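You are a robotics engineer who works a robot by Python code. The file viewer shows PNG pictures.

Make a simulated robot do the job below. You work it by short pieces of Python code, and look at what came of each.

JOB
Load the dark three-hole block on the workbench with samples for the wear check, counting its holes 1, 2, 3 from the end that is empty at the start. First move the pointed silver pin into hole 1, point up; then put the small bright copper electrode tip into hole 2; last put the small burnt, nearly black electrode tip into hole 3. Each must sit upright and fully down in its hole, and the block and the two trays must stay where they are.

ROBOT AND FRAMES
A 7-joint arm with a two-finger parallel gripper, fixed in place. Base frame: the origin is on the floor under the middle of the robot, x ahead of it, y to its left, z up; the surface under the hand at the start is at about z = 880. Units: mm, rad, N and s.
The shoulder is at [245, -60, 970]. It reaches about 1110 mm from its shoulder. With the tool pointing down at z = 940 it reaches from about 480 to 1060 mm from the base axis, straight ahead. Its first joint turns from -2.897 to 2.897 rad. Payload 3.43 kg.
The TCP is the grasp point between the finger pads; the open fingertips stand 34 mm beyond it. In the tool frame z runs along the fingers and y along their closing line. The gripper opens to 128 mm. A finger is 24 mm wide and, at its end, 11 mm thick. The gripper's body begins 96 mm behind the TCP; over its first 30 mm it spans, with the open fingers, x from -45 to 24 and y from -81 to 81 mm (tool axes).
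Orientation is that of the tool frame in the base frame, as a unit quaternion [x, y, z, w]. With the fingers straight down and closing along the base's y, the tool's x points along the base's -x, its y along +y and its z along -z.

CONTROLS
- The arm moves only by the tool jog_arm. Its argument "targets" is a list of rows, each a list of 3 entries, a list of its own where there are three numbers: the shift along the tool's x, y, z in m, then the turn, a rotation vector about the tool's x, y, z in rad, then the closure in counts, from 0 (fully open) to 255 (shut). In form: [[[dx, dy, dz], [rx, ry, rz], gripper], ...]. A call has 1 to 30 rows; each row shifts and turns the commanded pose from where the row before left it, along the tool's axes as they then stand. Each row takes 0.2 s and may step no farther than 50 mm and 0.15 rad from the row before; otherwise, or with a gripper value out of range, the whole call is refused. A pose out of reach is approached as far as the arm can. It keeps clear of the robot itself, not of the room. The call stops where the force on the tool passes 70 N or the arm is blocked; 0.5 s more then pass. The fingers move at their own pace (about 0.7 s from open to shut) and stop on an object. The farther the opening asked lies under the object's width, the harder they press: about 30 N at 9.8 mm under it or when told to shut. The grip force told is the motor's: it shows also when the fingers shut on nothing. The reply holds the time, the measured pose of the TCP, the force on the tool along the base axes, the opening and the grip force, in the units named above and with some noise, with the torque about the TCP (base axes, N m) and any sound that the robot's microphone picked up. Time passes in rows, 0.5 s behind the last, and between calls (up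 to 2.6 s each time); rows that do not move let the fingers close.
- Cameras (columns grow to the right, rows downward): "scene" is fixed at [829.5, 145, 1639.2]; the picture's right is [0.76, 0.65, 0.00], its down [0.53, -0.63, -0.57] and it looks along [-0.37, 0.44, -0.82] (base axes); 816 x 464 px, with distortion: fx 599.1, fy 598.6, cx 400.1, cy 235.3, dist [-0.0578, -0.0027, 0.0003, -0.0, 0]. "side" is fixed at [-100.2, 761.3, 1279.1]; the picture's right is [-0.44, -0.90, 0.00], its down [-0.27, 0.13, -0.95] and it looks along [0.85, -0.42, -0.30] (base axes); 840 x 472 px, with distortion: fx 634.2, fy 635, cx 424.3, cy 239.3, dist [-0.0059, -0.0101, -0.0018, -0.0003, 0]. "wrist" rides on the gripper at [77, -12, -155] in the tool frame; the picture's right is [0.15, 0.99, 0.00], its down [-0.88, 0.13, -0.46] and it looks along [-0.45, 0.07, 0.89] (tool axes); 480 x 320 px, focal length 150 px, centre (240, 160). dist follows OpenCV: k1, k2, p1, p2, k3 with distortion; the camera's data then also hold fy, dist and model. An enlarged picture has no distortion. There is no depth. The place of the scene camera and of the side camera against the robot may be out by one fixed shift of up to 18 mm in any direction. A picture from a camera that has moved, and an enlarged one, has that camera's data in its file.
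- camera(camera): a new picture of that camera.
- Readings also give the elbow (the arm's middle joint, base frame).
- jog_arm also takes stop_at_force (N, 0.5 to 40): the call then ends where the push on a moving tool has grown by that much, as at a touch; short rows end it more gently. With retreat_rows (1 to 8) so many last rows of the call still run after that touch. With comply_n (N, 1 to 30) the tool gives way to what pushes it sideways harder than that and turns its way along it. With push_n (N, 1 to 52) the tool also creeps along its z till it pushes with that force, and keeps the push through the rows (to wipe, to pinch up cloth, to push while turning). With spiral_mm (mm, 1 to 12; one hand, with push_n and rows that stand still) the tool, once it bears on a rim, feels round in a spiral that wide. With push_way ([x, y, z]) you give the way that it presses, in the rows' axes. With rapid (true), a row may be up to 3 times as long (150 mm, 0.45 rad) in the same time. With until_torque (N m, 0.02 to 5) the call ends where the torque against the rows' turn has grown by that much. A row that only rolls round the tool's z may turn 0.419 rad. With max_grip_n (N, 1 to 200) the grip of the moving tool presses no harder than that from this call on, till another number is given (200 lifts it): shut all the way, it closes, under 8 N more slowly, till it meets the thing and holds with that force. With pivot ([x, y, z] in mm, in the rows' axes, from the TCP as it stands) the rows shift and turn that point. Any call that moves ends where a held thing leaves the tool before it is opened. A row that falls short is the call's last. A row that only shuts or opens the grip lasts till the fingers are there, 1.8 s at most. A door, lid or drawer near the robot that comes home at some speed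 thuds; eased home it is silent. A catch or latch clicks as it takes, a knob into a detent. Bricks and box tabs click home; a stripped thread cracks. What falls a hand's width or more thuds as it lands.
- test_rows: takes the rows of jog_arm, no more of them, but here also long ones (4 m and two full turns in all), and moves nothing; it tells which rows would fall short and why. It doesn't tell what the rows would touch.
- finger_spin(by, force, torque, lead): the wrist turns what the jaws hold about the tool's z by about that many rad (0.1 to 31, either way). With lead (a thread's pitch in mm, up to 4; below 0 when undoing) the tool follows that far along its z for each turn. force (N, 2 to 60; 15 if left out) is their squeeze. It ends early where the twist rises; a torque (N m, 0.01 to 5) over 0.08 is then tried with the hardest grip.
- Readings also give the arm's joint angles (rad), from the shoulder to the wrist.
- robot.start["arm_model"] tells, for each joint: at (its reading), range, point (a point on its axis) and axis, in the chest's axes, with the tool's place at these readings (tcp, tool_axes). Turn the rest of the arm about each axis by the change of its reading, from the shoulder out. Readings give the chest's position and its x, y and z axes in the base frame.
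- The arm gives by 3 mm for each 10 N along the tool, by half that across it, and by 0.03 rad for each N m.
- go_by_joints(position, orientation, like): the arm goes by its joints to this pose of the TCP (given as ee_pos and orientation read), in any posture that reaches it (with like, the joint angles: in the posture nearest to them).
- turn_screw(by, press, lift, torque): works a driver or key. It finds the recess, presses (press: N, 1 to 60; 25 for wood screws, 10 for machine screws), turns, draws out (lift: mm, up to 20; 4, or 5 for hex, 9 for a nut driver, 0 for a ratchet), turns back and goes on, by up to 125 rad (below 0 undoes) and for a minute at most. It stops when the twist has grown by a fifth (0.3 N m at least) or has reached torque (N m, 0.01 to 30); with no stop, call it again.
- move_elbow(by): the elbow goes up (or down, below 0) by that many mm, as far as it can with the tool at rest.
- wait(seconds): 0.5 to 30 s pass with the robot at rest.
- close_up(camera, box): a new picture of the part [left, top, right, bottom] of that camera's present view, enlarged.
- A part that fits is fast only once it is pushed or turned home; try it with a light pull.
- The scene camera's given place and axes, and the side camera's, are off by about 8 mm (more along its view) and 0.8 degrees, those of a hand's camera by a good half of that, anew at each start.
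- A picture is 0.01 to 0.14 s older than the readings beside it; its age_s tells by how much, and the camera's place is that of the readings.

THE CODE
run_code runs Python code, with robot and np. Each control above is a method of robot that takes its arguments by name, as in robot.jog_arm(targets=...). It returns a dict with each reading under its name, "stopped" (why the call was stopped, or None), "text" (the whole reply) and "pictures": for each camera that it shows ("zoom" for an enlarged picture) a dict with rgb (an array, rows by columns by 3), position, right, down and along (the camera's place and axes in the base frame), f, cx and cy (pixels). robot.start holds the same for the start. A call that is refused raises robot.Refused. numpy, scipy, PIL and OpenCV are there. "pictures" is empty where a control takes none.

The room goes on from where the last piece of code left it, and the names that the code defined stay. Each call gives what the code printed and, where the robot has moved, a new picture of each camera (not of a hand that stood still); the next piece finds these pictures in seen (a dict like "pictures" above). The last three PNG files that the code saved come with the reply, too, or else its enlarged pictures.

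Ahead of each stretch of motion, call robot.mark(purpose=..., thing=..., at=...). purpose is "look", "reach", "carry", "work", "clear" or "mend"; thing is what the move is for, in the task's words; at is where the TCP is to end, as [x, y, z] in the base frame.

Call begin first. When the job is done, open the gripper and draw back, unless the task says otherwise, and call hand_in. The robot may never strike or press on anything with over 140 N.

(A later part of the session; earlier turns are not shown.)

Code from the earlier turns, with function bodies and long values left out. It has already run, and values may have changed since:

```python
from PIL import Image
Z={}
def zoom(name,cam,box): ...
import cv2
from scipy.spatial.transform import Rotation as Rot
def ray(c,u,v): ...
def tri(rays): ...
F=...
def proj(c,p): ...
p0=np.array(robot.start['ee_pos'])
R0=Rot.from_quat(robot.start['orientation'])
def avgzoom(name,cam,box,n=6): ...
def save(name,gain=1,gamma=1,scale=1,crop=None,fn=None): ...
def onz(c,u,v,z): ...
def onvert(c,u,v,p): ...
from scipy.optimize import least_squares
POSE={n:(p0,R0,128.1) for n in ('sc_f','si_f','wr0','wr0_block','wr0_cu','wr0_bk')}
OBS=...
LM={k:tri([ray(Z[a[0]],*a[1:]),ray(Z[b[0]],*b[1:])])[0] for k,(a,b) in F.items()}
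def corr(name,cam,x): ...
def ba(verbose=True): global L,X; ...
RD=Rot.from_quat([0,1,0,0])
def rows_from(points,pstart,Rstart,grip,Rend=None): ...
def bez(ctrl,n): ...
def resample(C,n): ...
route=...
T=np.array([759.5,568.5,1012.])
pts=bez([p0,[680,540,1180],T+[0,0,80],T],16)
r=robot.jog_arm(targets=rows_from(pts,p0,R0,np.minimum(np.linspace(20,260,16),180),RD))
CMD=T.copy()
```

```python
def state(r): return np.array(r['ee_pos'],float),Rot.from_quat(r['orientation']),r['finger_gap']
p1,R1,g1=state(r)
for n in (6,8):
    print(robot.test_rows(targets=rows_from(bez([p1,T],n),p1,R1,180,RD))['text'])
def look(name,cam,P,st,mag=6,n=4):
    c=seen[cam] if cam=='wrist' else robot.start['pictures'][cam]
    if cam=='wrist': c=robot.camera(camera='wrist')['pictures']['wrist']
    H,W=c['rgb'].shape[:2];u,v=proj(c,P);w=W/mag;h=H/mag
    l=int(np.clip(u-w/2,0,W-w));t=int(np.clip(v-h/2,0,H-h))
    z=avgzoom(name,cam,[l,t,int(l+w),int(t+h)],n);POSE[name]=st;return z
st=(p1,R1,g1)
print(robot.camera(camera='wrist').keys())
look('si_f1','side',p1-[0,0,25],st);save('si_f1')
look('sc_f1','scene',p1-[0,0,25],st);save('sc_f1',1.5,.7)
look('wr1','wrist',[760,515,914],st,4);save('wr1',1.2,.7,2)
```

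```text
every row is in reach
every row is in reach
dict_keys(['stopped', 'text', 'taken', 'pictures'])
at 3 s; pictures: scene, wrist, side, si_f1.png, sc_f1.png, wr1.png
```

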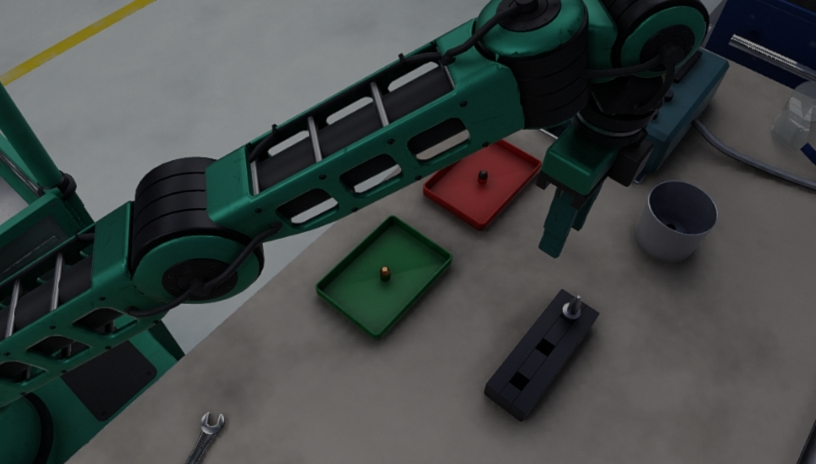

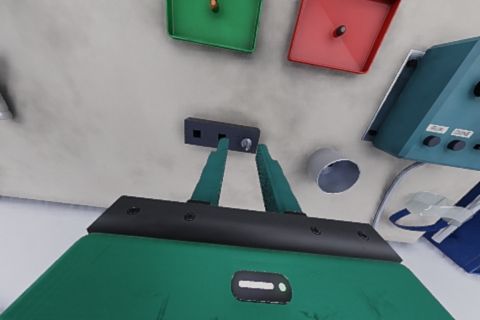

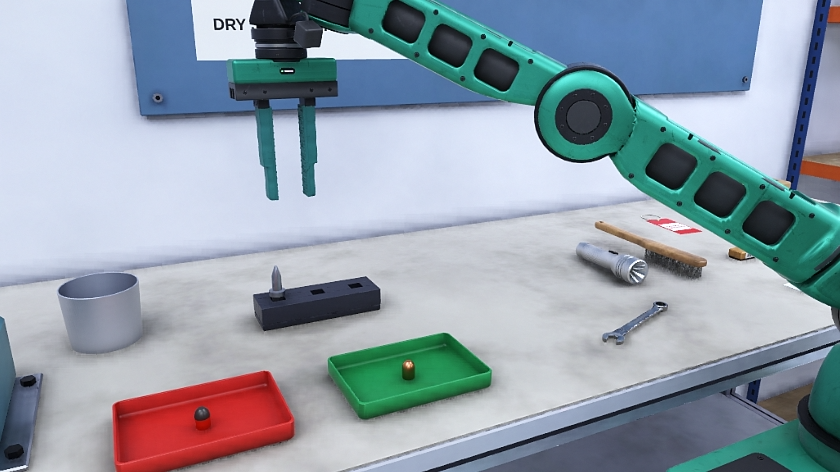

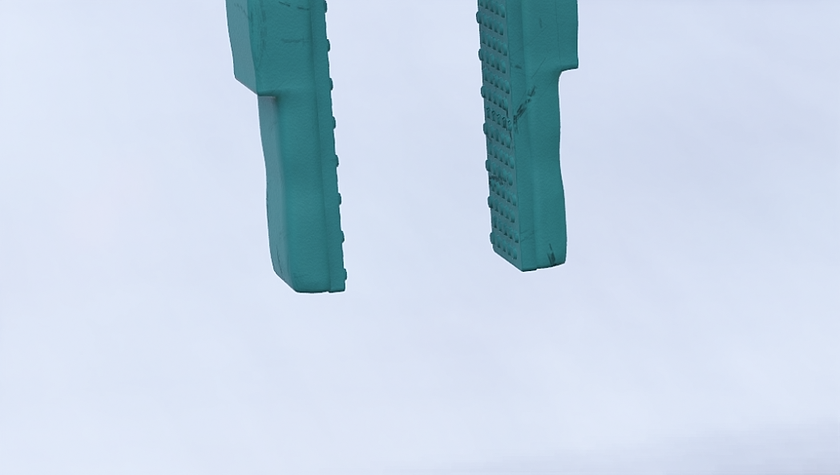

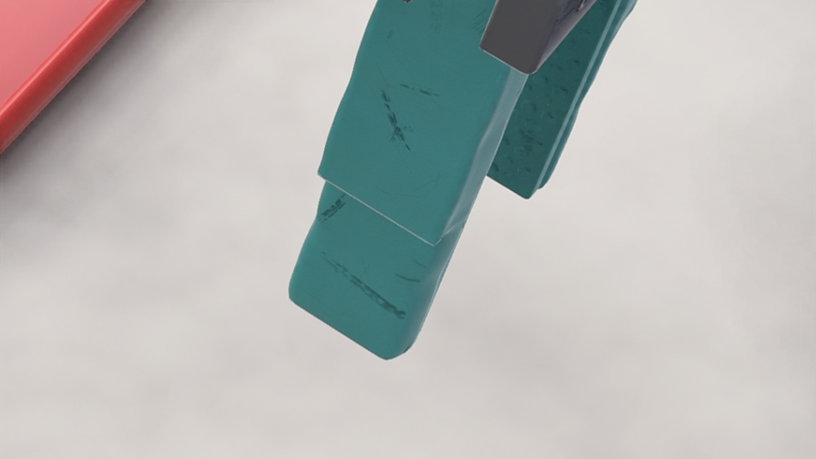

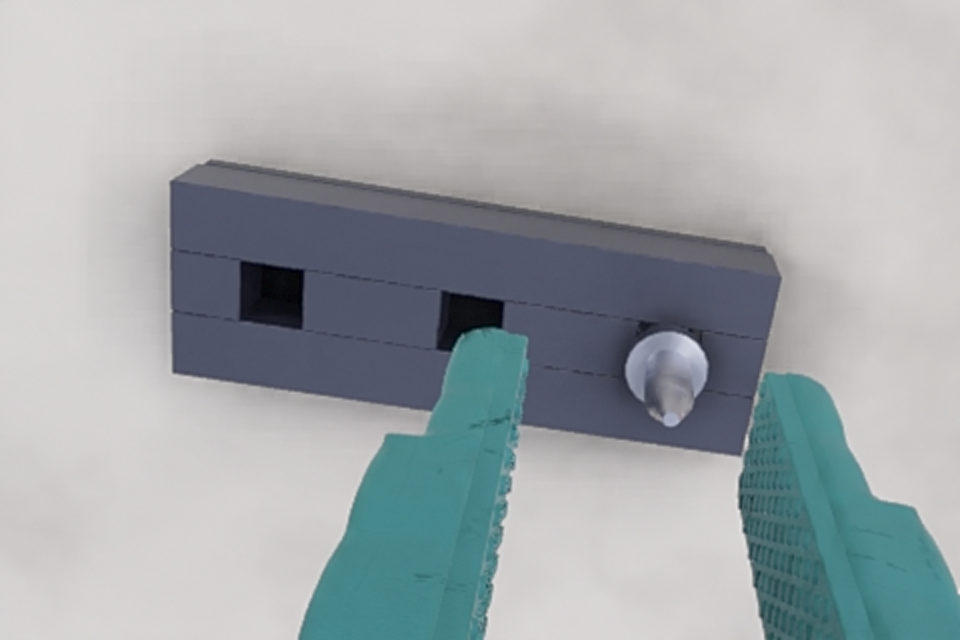

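```python
OBS+=[('si_f1','side',('f',-1,1),344.5,291),('si_f1','side',('f',-1,-1),522.5,271),('si_f1','side',('f',1,-1),493.5,250),('sc_f1','scene',('f',1,1),527.5,199.5)]
for k,(u,v) in {'b_mx_my':(171,181),'b_px_my':(173,372),'b_mx_py':(780,277),'b_px_py':(740,455),'h1':(271.5,295),'pin_top':(671,419),('f',-1,-1):(528,336),('f',-1,1):(766,373)}.items():
    OBS.append(('wr1','wrist',k,u/2,v/2))
ba()
for i in range(3):
    c=robot.camera(camera='wrist')['pictures']['wrist'];print(c['position'],c['along']*1000,R1.inv().apply(c['position']-p1))
look('wr1_cu','wrist',L['cu_top'],st,6);save('wr1_cu',1.2,.7,2)
look('wr1_bk','wrist',L['bk_top'],st,6);save('wr1_bk',1.2,.7,2)
for n,k in(('wr1_cu','cu_top'),('wr1_bk','bk_top')):print(2*proj(corr(n,'wrist',X),L[k]))
```

```text
scene [ -3.75  -8.09 -10.81] [ 0.44  0.03 -0.2 ]
side [-5.33 -5.13 -2.03] [-0.28  0.06  0.37]
wrist [ 1.46 -2.93  4.84] [-0.05 -0.49 -0.2 ]
finger [-0.43  1.02 -0.18]
pin_top [761.65 569.8  964.96] [0.45 0.36 0.86]
cu_top [521.36 469.55 905.6 ] [0.57 0.5  0.88]
bk_top [521.77 709.6  905.53] [0.8  0.66 0.94]
b_mx_py [732.63 599.78 914.25] [0.59 0.48 0.89]
b_px_py [791.76 599.39 914.37] [0.63 0.45 0.9 ]
b_mx_my [732.01 420.15 914.35] [0.59 0.52 0.9 ]
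b_px_my [791.18 420.15 914.39] [0.6  0.49 0.92]
h2 [761.99 509.58 914.24] [0.6  0.45 0.9 ]
h1 [761.85 449.61 914.25] [0.58 0.46 0.9 ]
res ('si_block', 'side', 'b_mx_my', 707, 208) [-1.66  0.1 ]
res ('wr0_bk', 'wrist', ('f', -1, 1), 128, 171) [-1.6  -0.24]
res ('wr0_bk', 'wrist', ('f', 1, 1), 98, 261) [-1.57 -0.34]
res ('wr1', 'wrist', 'b_mx_py', 390.0, 138.5) [ 1.57 -0.14]
[ 640.7  540.8 1266.2] [ 443.6   60.4 -894.1] [  77.47  -12.58 -155.91]
[ 640.7  540.8 1266.2] [ 443.6   60.4 -894.1] [  77.47  -12.58 -155.91]
[ 640.7  540.8 1266.2] [ 443.6   60.4 -894.1] [  77.47  -12.58 -155.91]
[501.19  13.73]
[535.59 316.88]
at 3 s; pictures: wr1_cu.png, wr1_bk.png
```

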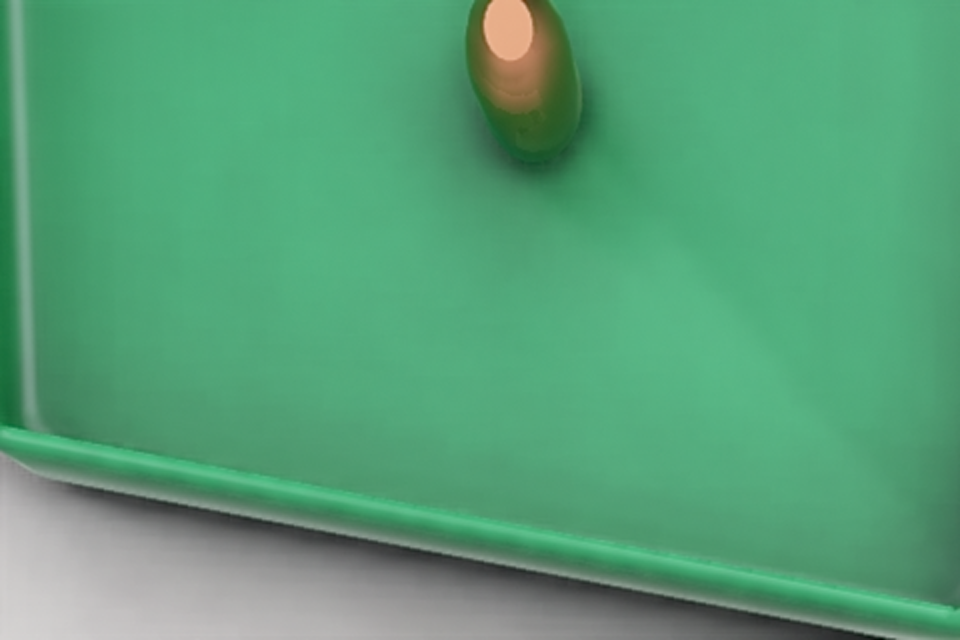

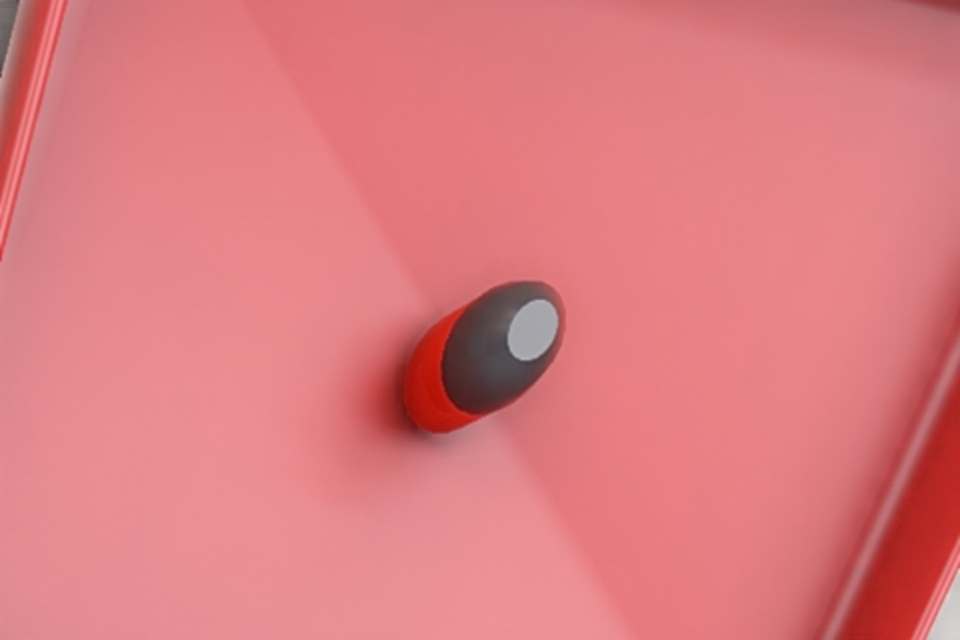

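```python
OBS+=[('wr1_cu','wrist','cu_top',508/2,27/2),('wr1_bk','wrist','bk_top',533/2,330/2)]
ba()
T=np.r_[L['pin_top'][:2],1006.]
rows=rows_from(bez([p1,(p1+T)/2,T+[-4,-2,25],T],7),p1,R1,180,RD)
t=robot.test_rows(targets=rows)['text'];print(t)
if 'every row' in t:
    robot.mark(purpose='reach',thing='pointed silver pin',at=T.tolist())
    r=robot.jog_arm(targets=rows);print(T,r['text'])
    st=state(r)
    look('si_f2','side',st[0]-[0,0,55],st);save('si_f2')
    look('sc_f2','scene',st[0]-[0,0,45],st);save('sc_f2',1.5,.7)
    look('wr2','wrist',[760,550,930],st,4);save('wr2',1.2,.7,2)
```

```text
scene [ -4.38  -9.12 -11.06] [ 0.49  0.02 -0.3 ]
side [-6.17 -2.93 -2.19] [-0.29  0.03  0.24]
wrist [ 1.67 -3.07  3.45] [-0.01 -0.41 -0.22]
finger [-0.45  1.14 -0.16]
pin_top [761.74 569.69 964.83] [0.45 0.38 0.85]
cu_top [521.22 469.78 905.17] [0.52 0.47 0.84]
bk_top [521.92 710.25 905.17] [0.57 0.6  0.9 ]
b_mx_py [732.6  599.77 914.11] [0.55 0.5  0.88]
b_px_py [791.84 599.3  914.24] [0.6  0.46 0.89]
b_mx_my [731.8  419.75 914.24] [0.59 0.51 0.88]
b_px_my [791.08 419.74 914.31] [0.59 0.5  0.9 ]
h2 [761.99 509.41 914.11] [0.59 0.47 0.89]
h1 [761.75 449.29 914.14] [0.58 0.47 0.89]
res ('wr0_bk', 'wrist', 'bk_top', 247, 184) [0.25 1.94]
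res ('wr0_bk', 'wrist', ('f', -1, 1), 128, 171) [-2.06 -0.21]
res ('wr0_bk', 'wrist', ('f', 1, 1), 98, 261) [-1.88 -0.66]
res ('sc_f1', 'scene', ('f', 1, 1), 527.5, 199.5) [ 0.53 -1.53]
res ('wr1', 'wrist', 'b_mx_py', 390.0, 138.5) [1.55 0.35]
res ('wr1', 'wrist', ('f', -1, 1), 383.0, 186.5) [ 1.39 -0.44]
every row is in reach
[ 761.74  569.69 1006.  ] time: 5.4
ee_pos: [760.7, 570.9, 1006.1]
orientation: [0.002, 1.0, 0.001, 0.001]
ft_force: [-0.7, -0.1, 0.6]
wrist_torque: [0.02, 0.01, -0.02]
finger_gap: 38.0
gripper_force: 0.1
joint angles: [-0.915, 1.002, -0.021, 0.456, 0.072, 1.672, 0.834]
elbow: [495.0, 260.5, 1180.2]
joints allow a turn about the tool's z of: [2.443, -0.873]
chest position: [258.4, 1.2, 966.0]
chest axes: [[0.9999, 0.0003, -0.0137], [-0.0003, 1.0, 0.0], [0.0137, 0.0, 0.9999]]
at 5 s; pictures: scene, wrist, side, si_f2.png, sc_f2.png, wr2.png
```

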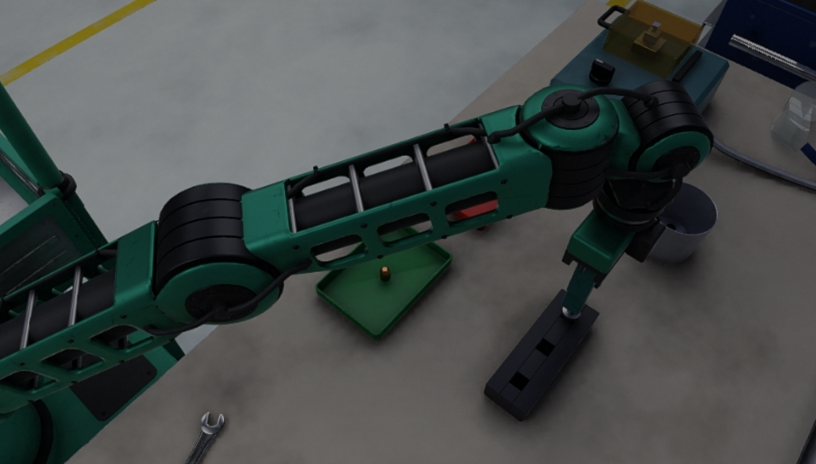

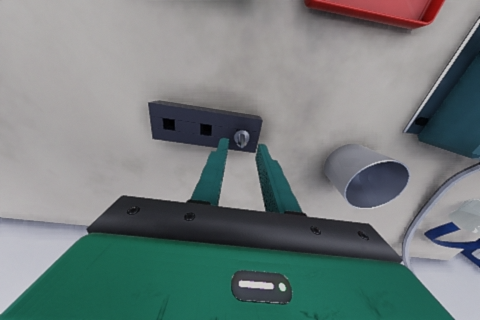

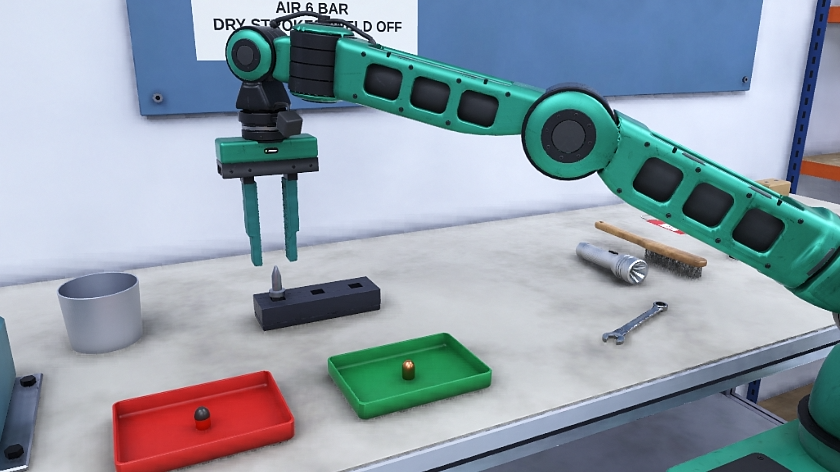

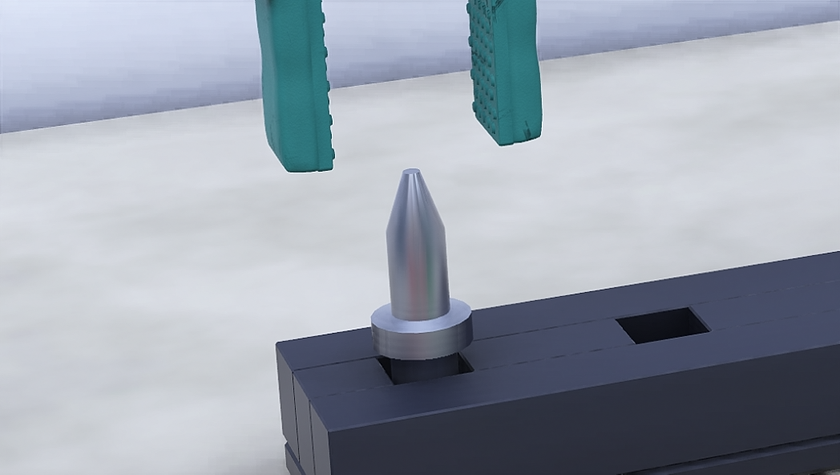

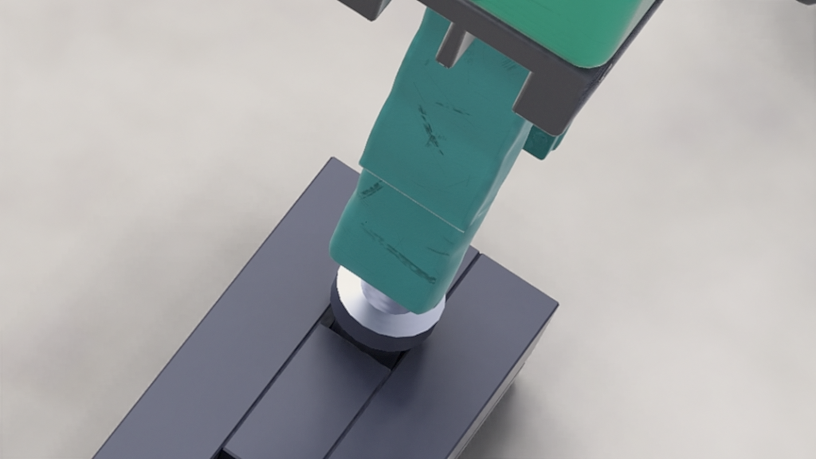

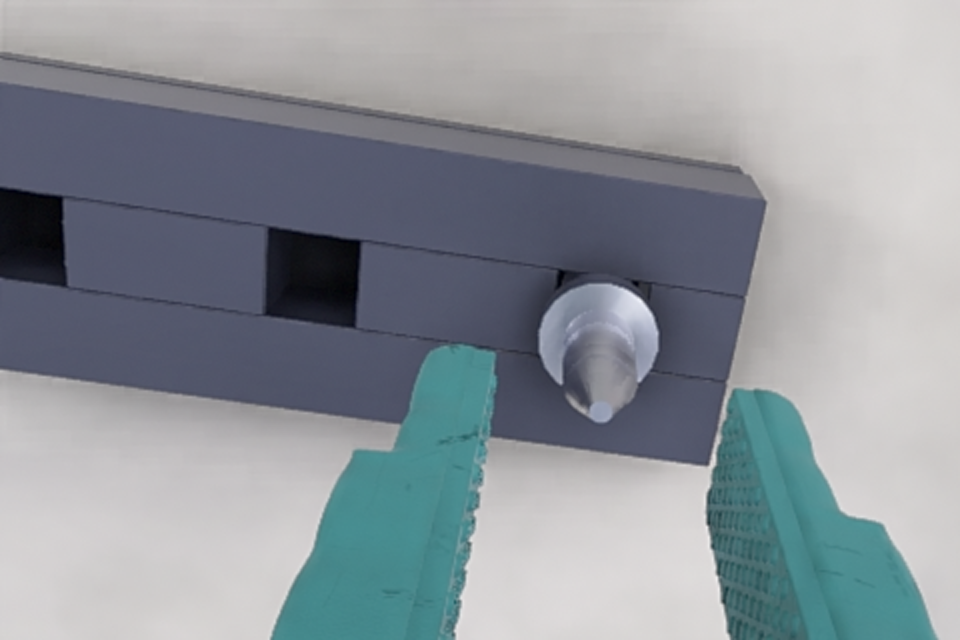

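```python
OBS+=[('si_f2','side',('f',-1,1),332,170),('si_f2','side',('f',-1,-1),499.5,146),('si_f2','side',('f',1,-1),475,115),('sc_f2','scene',('f',1,1),541,160),('si_f2','side','pin_top',411.5,171.5)]
for k,(u,v) in {'b_mx_py':(766,201),'b_px_py':(708,464),'h2':(312.5,277.5),'pin_top':(600.5,411.5),('f',-1,-1):(495,351),('f',-1,1):(733,389)}.items():
    OBS.append(('wr2','wrist',k,u/2,v/2))
ba()
print(st[0]+st[1].apply([0,0,34]))
```

```text
scene [ -3.35  -9.11 -13.66] [ 0.61  0.2  -0.24]
side [-6.13 -2.66 -1.63] [-0.28  0.08  0.22]
wrist [ 1.74 -3.11  2.84] [-0.08 -0.28 -0.21]
finger [-0.43  1.05 -0.11]
pin_top [760.47 570.   964.91] [0.36 0.24 0.78]
cu_top [520.2  470.25 905.59] [0.46 0.45 0.81]
bk_top [520.69 710.55 905.78] [0.58 0.57 0.87]
b_mx_py [731.16 600.04 914.38] [0.46 0.36 0.81]
b_px_py [790.26 599.63 914.48] [0.48 0.32 0.82]
b_mx_my [730.61 420.24 914.43] [0.58 0.44 0.82]
b_px_my [789.75 420.25 914.51] [0.55 0.38 0.83]
h2 [760.35 509.94 914.32] [0.5  0.34 0.82]
h1 [760.47 449.76 914.34] [0.52 0.36 0.82]
res ('si_block', 'side', 'b_mx_my', 707, 208) [-1.37 -0.25]
res ('wr0_bk', 'wrist', 'bk_top', 247, 184) [0.02 1.84]
res ('wr0_bk', 'wrist', ('f', -1, 1), 128, 171) [-3.32  0.14]
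res ('wr0_bk', 'wrist', ('f', 1, 1), 98, 261) [-3.03 -0.32]
res ('sc_f1', 'scene', ('f', 1, 1), 527.5, 199.5) [ 2.53 -0.22]
res ('wr1', 'wrist', 'b_mx_py', 390.0, 138.5) [ 1.58 -0.69]
res ('wr1_bk', 'wrist', 'bk_top', 266.5, 165.0) [-1.12 -1.31]
res ('sc_f2', 'scene', ('f', 1, 1), 541, 160) [-0.54 -2.24]
[760.77 570.97 972.1 ]
at 5 s; pictures: none, as the robot has not moved
```

```python
def go(ctrl,n,grip,Rend=RD,test=True,**kw):
    global r,st
    p,R,g=st
    rows=rows_from(bez([p]+list(ctrl),n),p,R,grip,Rend)
    if test:
        t=robot.test_rows(targets=rows)['text']
        assert 'every row' in t,t
    r=robot.jog_arm(targets=rows,**kw);st=state(r);show(ctrl[-1])
def show(T=None):
    print('aim',None if T is None else np.round(T,1),'pos',r['ee_pos'],r['orientation'],'tip',st[0]+st[1].apply([0,0,34]),'F',r['ft_force'],'M',r['wrist_torque'],'gap',r['finger_gap'],r['gripper_force'],'stop',r['stopped'])
    for l in r['text'].splitlines():
        if l.split(':')[0] not in('time','ee_pos','orientation','ft_force','wrist_torque','finger_gap','gripper_force','joint angles','elbow','chest position','chest axes') and not l.startswith('joints allow'):print('  ',l)
def grip(c,n=1,**kw):
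    global r,st
    r=robot.jog_arm(targets=[[[0,0,0],[0,0,0],c]]*n,**kw);st=state(r);show()
T=np.array([760.5,570.0,966.])
robot.mark(purpose='reach',thing='pointed silver pin',at=T.tolist())
go([T],4,180)
if np.linalg.norm((st[0]-T)[:2])<1.3 and not r['stopped']:
    grip(255,max_grip_n=30)
look('si_3','side',st[0]-[0,0,35],st);save('si_3')
look('wr3','wrist',[760,570,930],st,5);save('wr3',1.2,.7,2)
```

```text
aim [760.5 570.  966. ] pos [761.6, 569.9, 966.9] [0.002, 1.0, 0.001, 0.001] tip [761.67 569.97 932.9 ] F [0.5, -0.2, 0.4] M [0.01, 0.03, -0.02] gap 38.0 0.3 stop None
aim None pos [761.1, 570.1, 967.4] [-0.003, 1.0, 0.002, 0.001] tip [761.17 570.24 933.4 ] F [-0.7, -0.3, 1.6] M [-0.02, -0.05, 0.0] gap 13.1 30.0 stop None
   mean force: [-0.02, -0.46, 0.55]
at 7 s; pictures: scene, wrist, side, si_3.png, wr3.png
```

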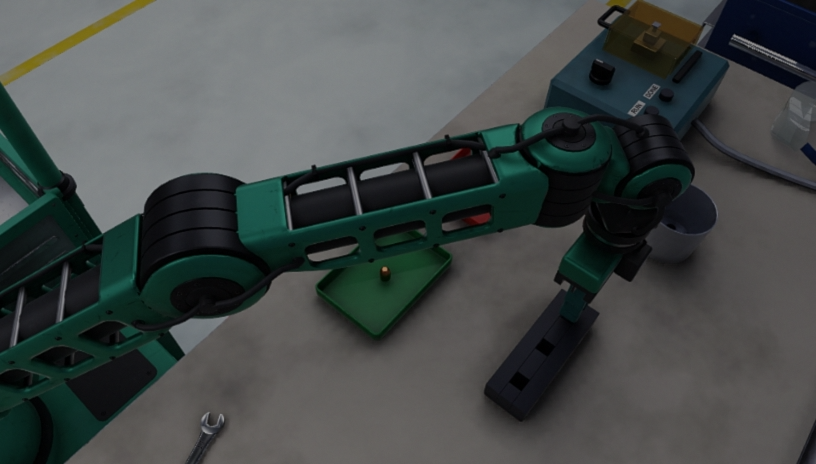

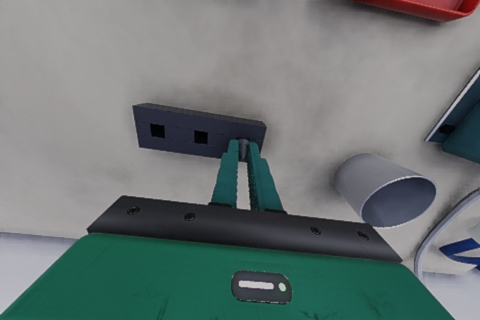

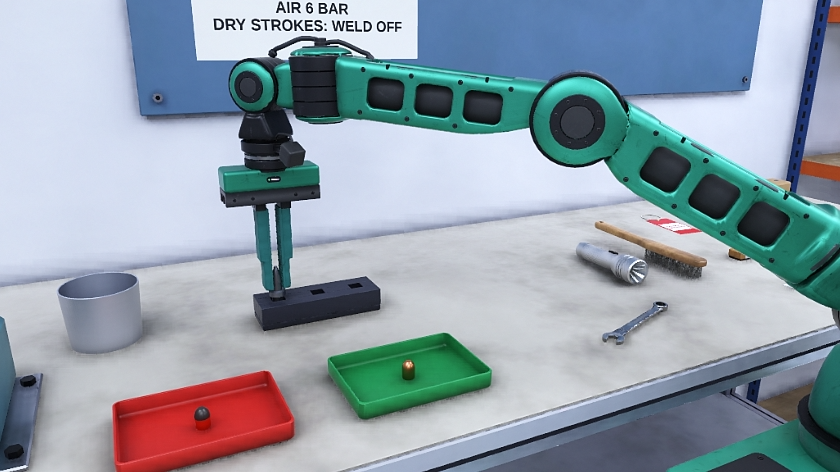

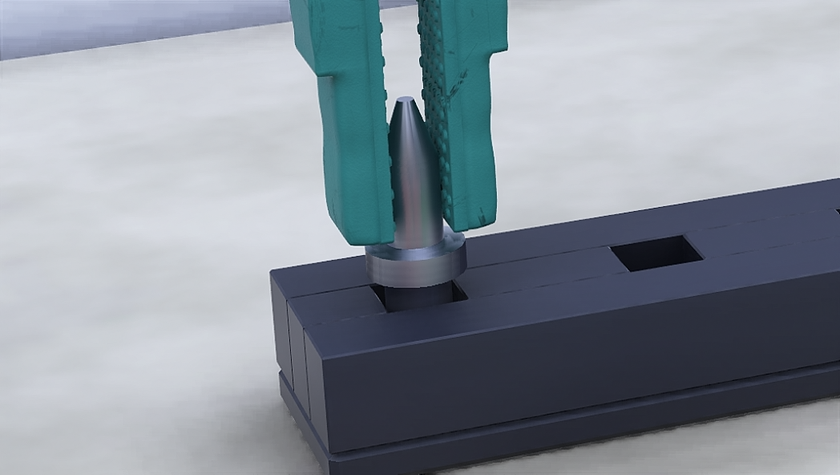

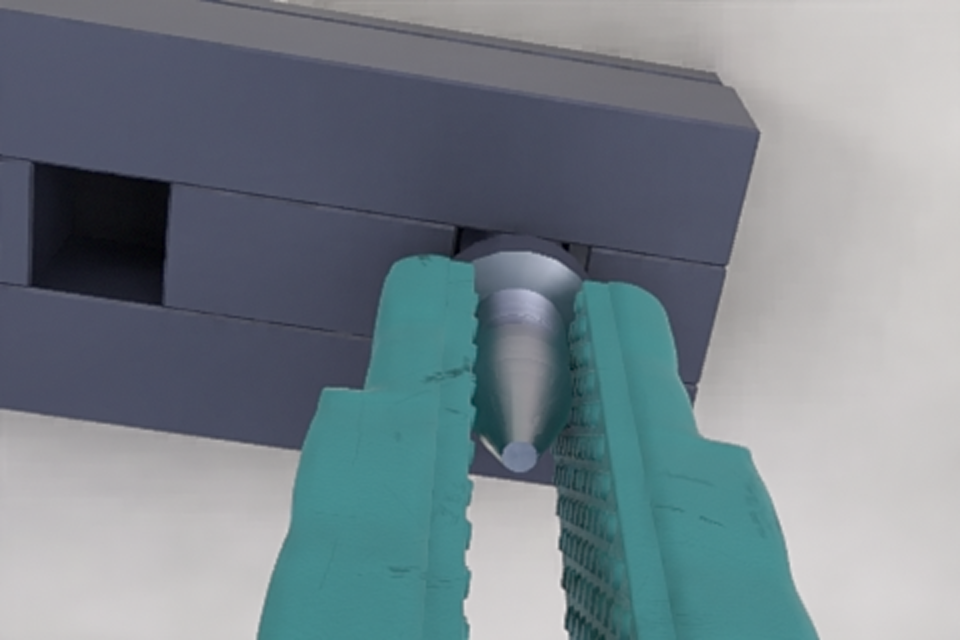

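```python
def path(pts,grip,test=True,**kw):
    # pts: absolute TCP points, relative to the tracked command CMD
    global r,st,CMD
    rows=rows_from(pts,CMD,RD,grip)
    if test:
        t=robot.test_rows(targets=rows)['text'];assert 'every row' in t,t
    r=robot.jog_arm(targets=rows,**kw);st=state(r);show(pts[-1])
    CMD=np.array(pts[-1],float) if not r['stopped'] else st[0].copy()
def dense(ctrl):
    from math import comb
    ctrl=np.array(ctrl,float);m=len(ctrl)-1;t=np.linspace(0,1,200)
    return sum(comb(m,i)*(t**i*(1-t)**(m-i))[:,None]*ctrl[i] for i in range(m+1))
def arch(a,b,za,zb,ztop,n):
    a=np.array(a,float);b=np.array(b,float);A=np.r_[a[:2],za];B=np.r_[b[:2],zb]
    C=np.vstack([dense([a,A]),dense([A,np.r_[a[:2],ztop],np.r_[b[:2],ztop],B]),dense([B,b])])
    return resample(C,n)
look('sc_3','scene',st[0]-[0,0,35],st)
CMD=np.array([761.3,570.0,967.1]);G_PIN=CMD.copy()
T=G_PIN+[0,-120.1,29]
pts=arch(CMD,T,CMD[2]+30,T[2]+2,CMD[2]+52,14);print(pts-G_PIN)
robot.mark(purpose='carry',thing='pointed silver pin',at=T.tolist())
path(pts,255)
look('si_4','side',st[0]-[0,0,60],st);save('si_4',1.2,.8)
look('sc_4','scene',st[0]-[0,0,60],st);save('sc_4',1.5,.7)
look('wr4','wrist',[760,455,920],st,5);save('wr4',1.2,.7,2)
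```

```text
[[   0.      0.      2.04]
 [   0.      0.      8.05]
 [   0.      0.     17.73]
 [  -0.     -0.03   30.6 ]
 [   0.    -11.23   40.12]
 [   0.    -27.88   44.21]
 [  -0.    -45.86   46.16]
 [   0.    -63.93   46.61]
 [   0.    -81.09   45.8 ]
 [   0.    -96.36   43.82]
 [   0.   -108.82   40.66]
 [   0.   -117.34   36.17]
 [   0.   -120.1    31.04]
 [   0.   -120.1    29.  ]]
aim [761.3 449.9 996.1] pos [761.7, 447.8, 993.8] [-0.003, 1.0, 0.002, 0.001] tip [761.77 447.94 959.8 ] F [0.2, 0.4, -1.1] M [0.0, -0.02, 0.02] gap 13.1 29.7 stop None
at 11 s; pictures: scene, wrist, side, si_4.png, sc_4.png, wr4.png
```

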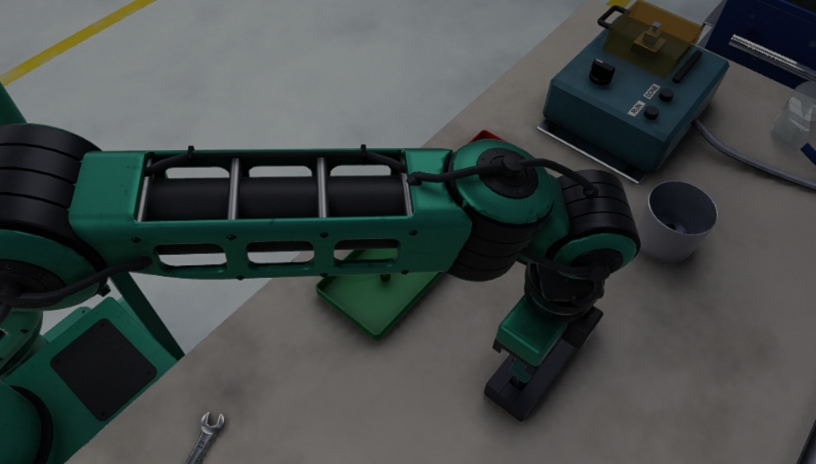

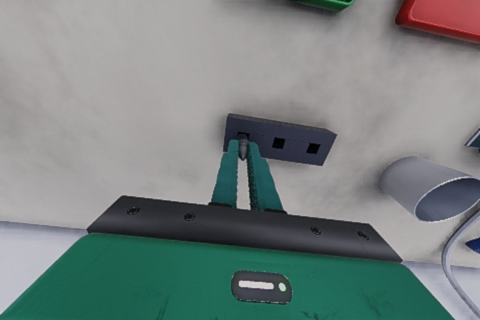

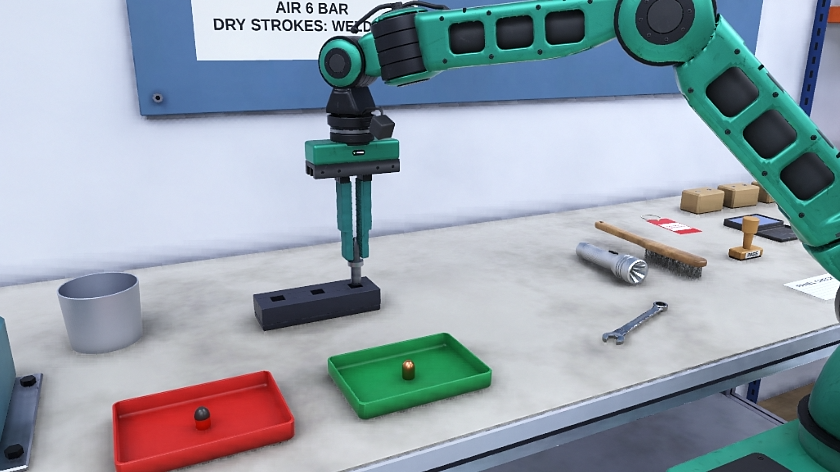

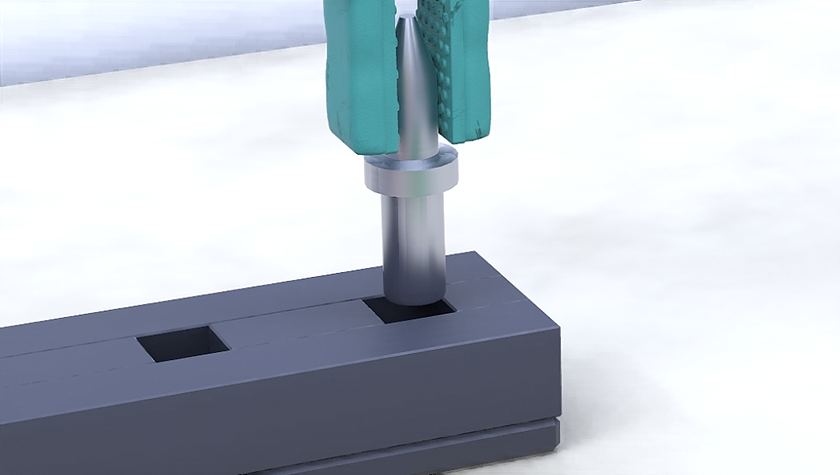

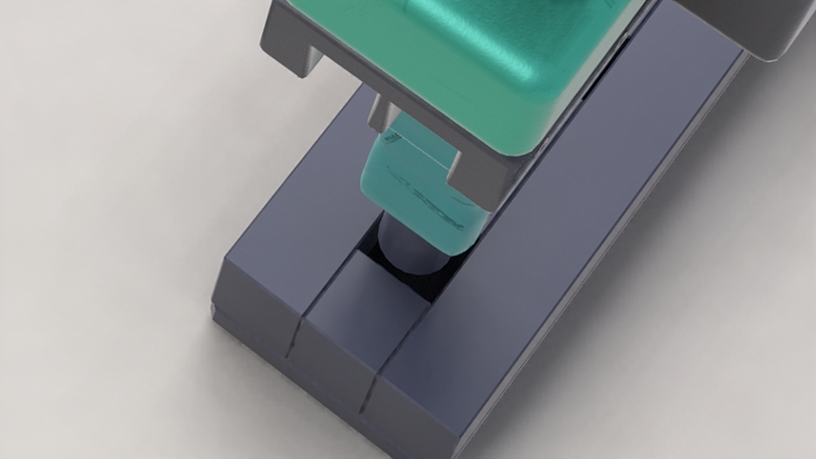

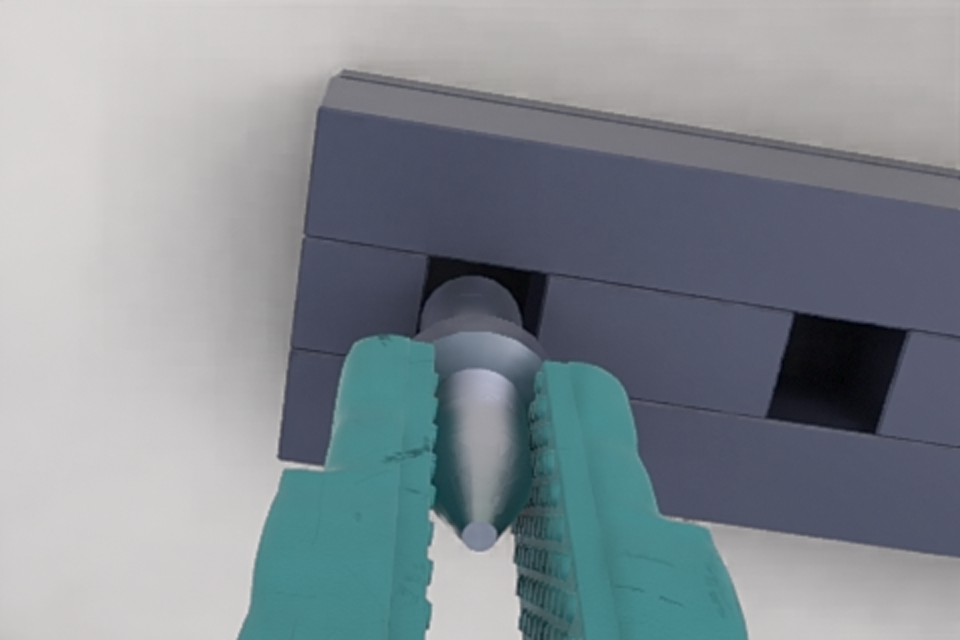

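```python
HZ=914.35
H={1:np.array([760.4,449.8,HZ]),2:np.array([760.4,509.9,HZ]),3:np.array([760.5,570.0,HZ])}
def overlay(name,cam,circles=(),holes=(),center=None,half=(80,60),scale=6,gain=1.5,gamma=.7,fn=None,c=None):
    c=c or corr(name,cam,X);u,v=proj(c,center);l=int(max(0,u-half[0]));t=int(max(0,v-half[1]))
    a=Z[name]['rgb'][t:t+2*half[1],l:l+2*half[0]].astype(float)
    a=(np.clip(a*gain/255,0,1)**gamma*255).astype(np.uint8);a=cv2.resize(a,None,fx=scale,fy=scale,interpolation=cv2.INTER_CUBIC)
    def dot(P,col):
        q=(proj(c,P)-[l,t])*scale;cv2.circle(a,(int(q[0]),int(q[1])),2,col,-1)
    for P,rad in circles:
        for th in np.linspace(0,2*np.pi,24,endpoint=False):dot(np.array(P)+[rad*np.cos(th),rad*np.sin(th),0],(255,0,0))
    for P in holes:
        for s in np.linspace(-9.5,9.5,5):
            for d in([s,9.5],[s,-9.5],[9.5,s],[-9.5,s]):dot(P+np.r_[d,0],(255,255,0))
    Image.fromarray(a).save(fn or name+'_o.png');print(name,l,t,scale)
foot=np.array([761.0,448.2,917.2])
overlay('si_4','side',[(foot,8)],[H[1]],H[1]);overlay('sc_4','scene',[(foot,8)],[H[1]],H[1],gain=3);overlay('wr4','wrist',[(foot,8)],[H[1]],H[1],gain=2)
```

```text
si_4 328 245 6
sc_4 339 182 6
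wr4 154 101 6
at 11 s; pictures: si_4_o.png, sc_4_o.png, wr4_o.png
```

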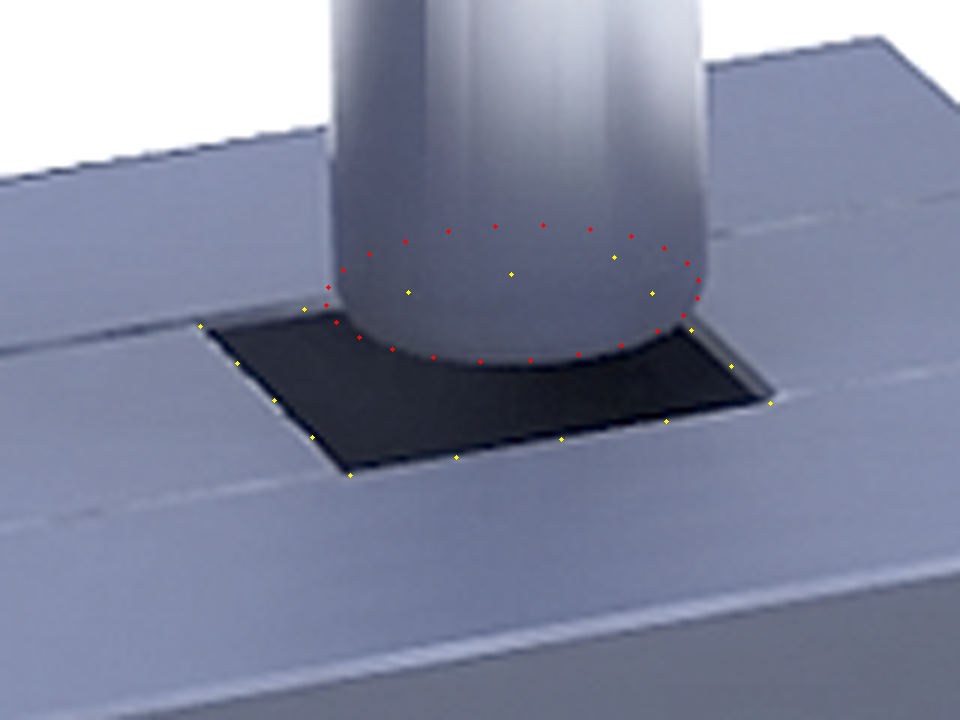

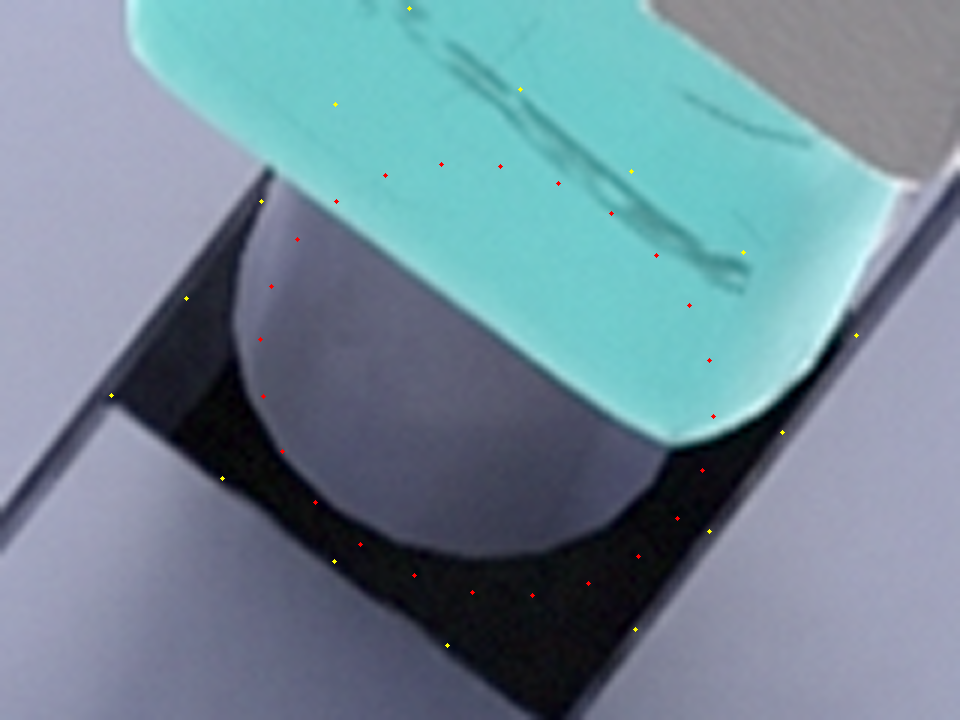

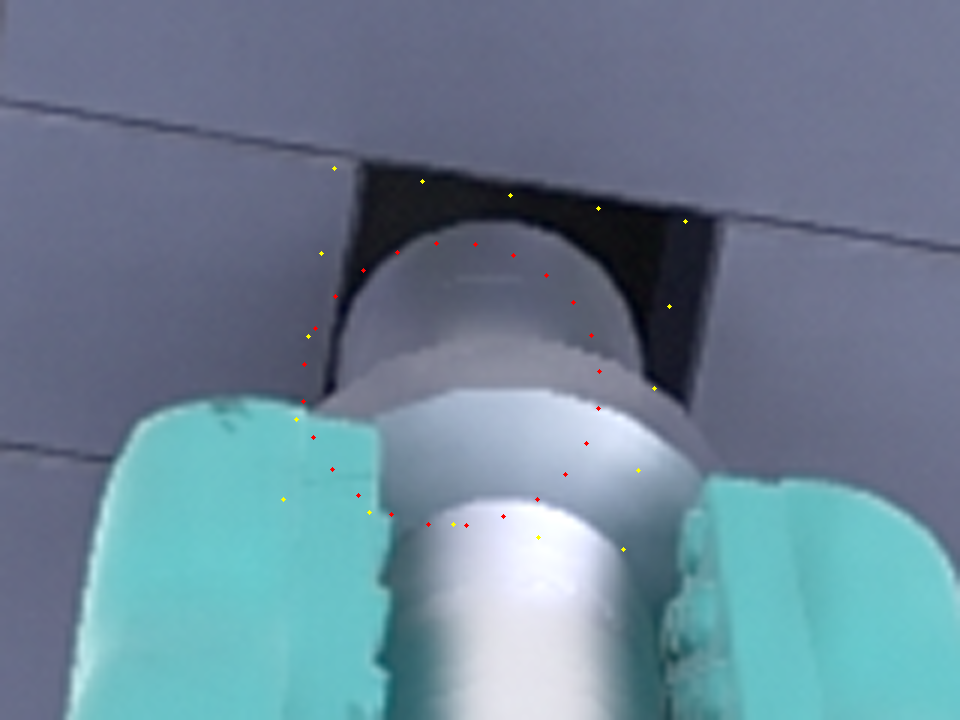

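```python
base=CMD+[0.7,1.3,0]
pts=[base+[0,0,-d] for d in (0.5,1.5,3.5,7,12,17,21,24,25.5,26.5,27.3,28,28.7,29.4)]
robot.mark(purpose='carry',thing='pointed silver pin',at=[761.8,449.6,966.5])
path(pts,255,stop_at_force=5)
look('si_5','side',[760,450,930],st);save('si_5',1.2,.8)
look('wr5','wrist',[760,455,920],st,5);save('wr5',1.2,.7,2)
```

```text
aim [762.  451.2 966.7] pos [760.2, 449.5, 966.7] [-0.003, 1.0, 0.002, 0.0] tip [760.2  449.64 932.7 ] F [0.0, -0.8, -1.1] M [-0.02, 0.02, -0.04] gap 13.1 30.5 stop stopped in row 14: the force on the tool changed by as much as was asked; the commanded pose now lies on the row's line, as far along as the tool got
   stopped in row 14: the force on the tool changed by as much as was asked; the commanded pose now lies on the row's line, as far along as the tool got
at 14 s; pictures: scene, wrist, side, si_5.png, wr5.png
```

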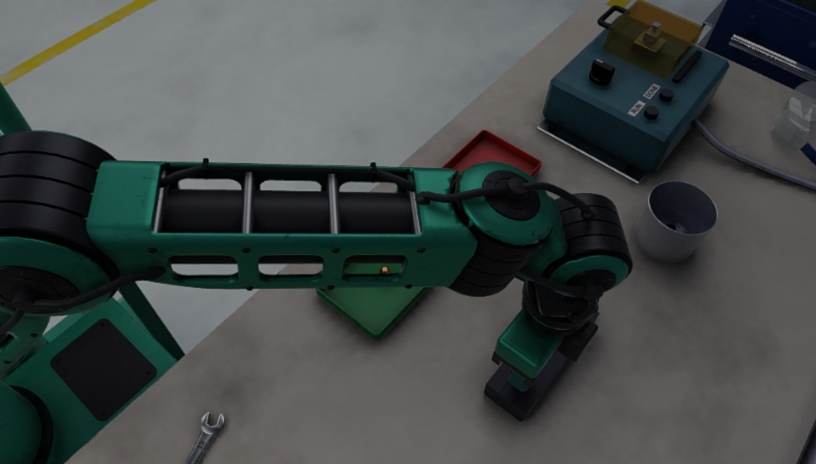

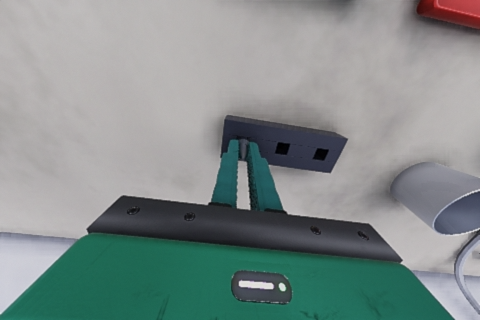

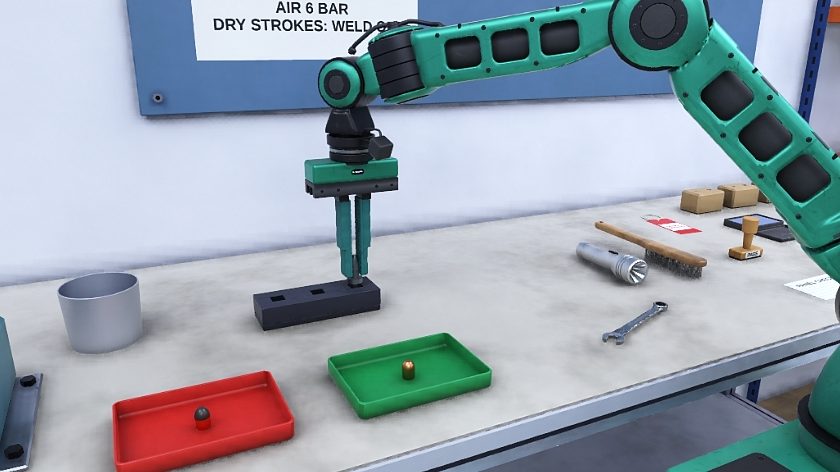

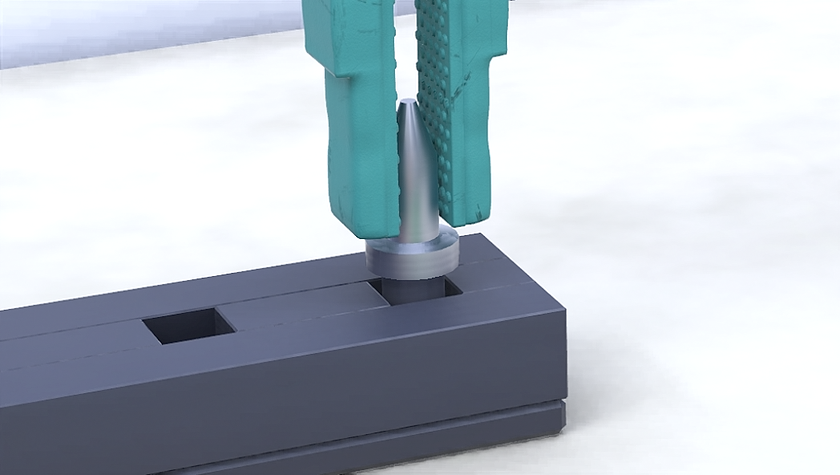

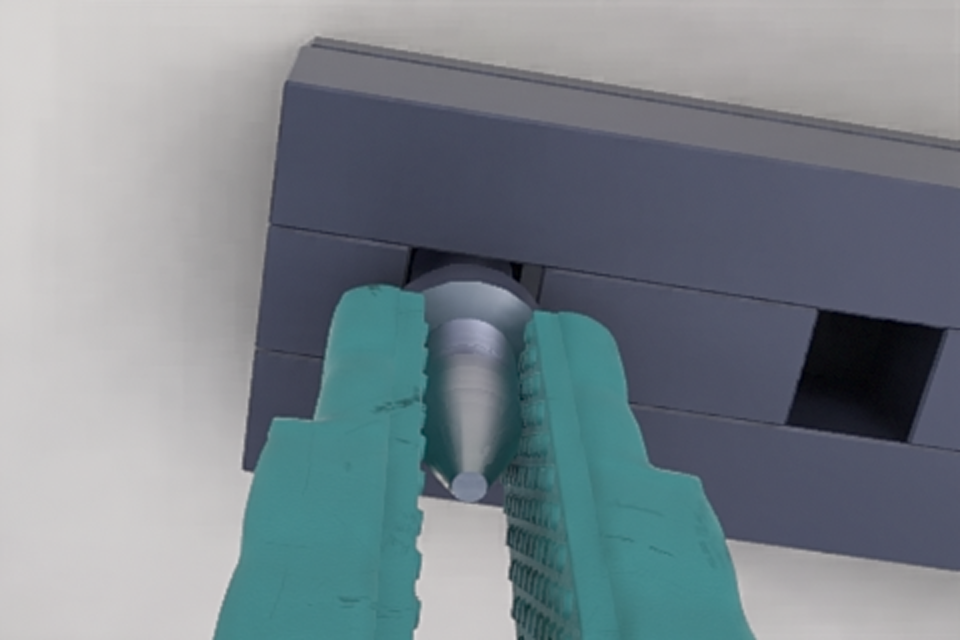

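```python
CMD=np.array([760.8,449.5,966.7])
robot.mark(purpose='clear',thing='pointed silver pin',at=CMD.tolist())
grip(185)
T=np.array([520.2,470.3,946.])
C=np.vstack([dense([CMD,CMD+[0,0,35],CMD+[-10,0,48],CMD+[-70,4,48]]),dense([CMD+[-70,4,48],[600,461,1014.7],T+[0,0,55],T])])
pts=resample(C,14)
robot.mark(purpose='reach',thing='bright copper electrode tip',at=T.tolist())
path(pts,185)
look('si_6','side',[520,470,905],st);save('si_6',1.2,.8)
look('sc_6','scene',[520,470,905],st);save('sc_6',1.5,.7)
look('wr6','wrist',[520,470,905],st,5);save('wr6',1.1,.8,2)
```

```text
aim None pos [760.3, 449.7, 966.8] [-0.003, 1.0, 0.002, 0.0] tip [760.3  449.84 932.8 ] F [0.0, -0.9, -0.7] M [0.02, -0.02, -0.01] gap 35.0 0.1 stop None
   mean force: [-0.29, -0.15, 0.14]
aim [520.2 470.3 946. ] pos [519.8, 471.0, 943.8] [-0.002, 1.0, 0.002, 0.001] tip [519.87 471.14 909.8 ] F [0.4, -0.4, -0.4] M [0.02, 0.02, -0.01] gap 35.0 0.1 stop None
at 18 s; pictures: scene, wrist, side, si_6.png, sc_6.png, wr6.png
```

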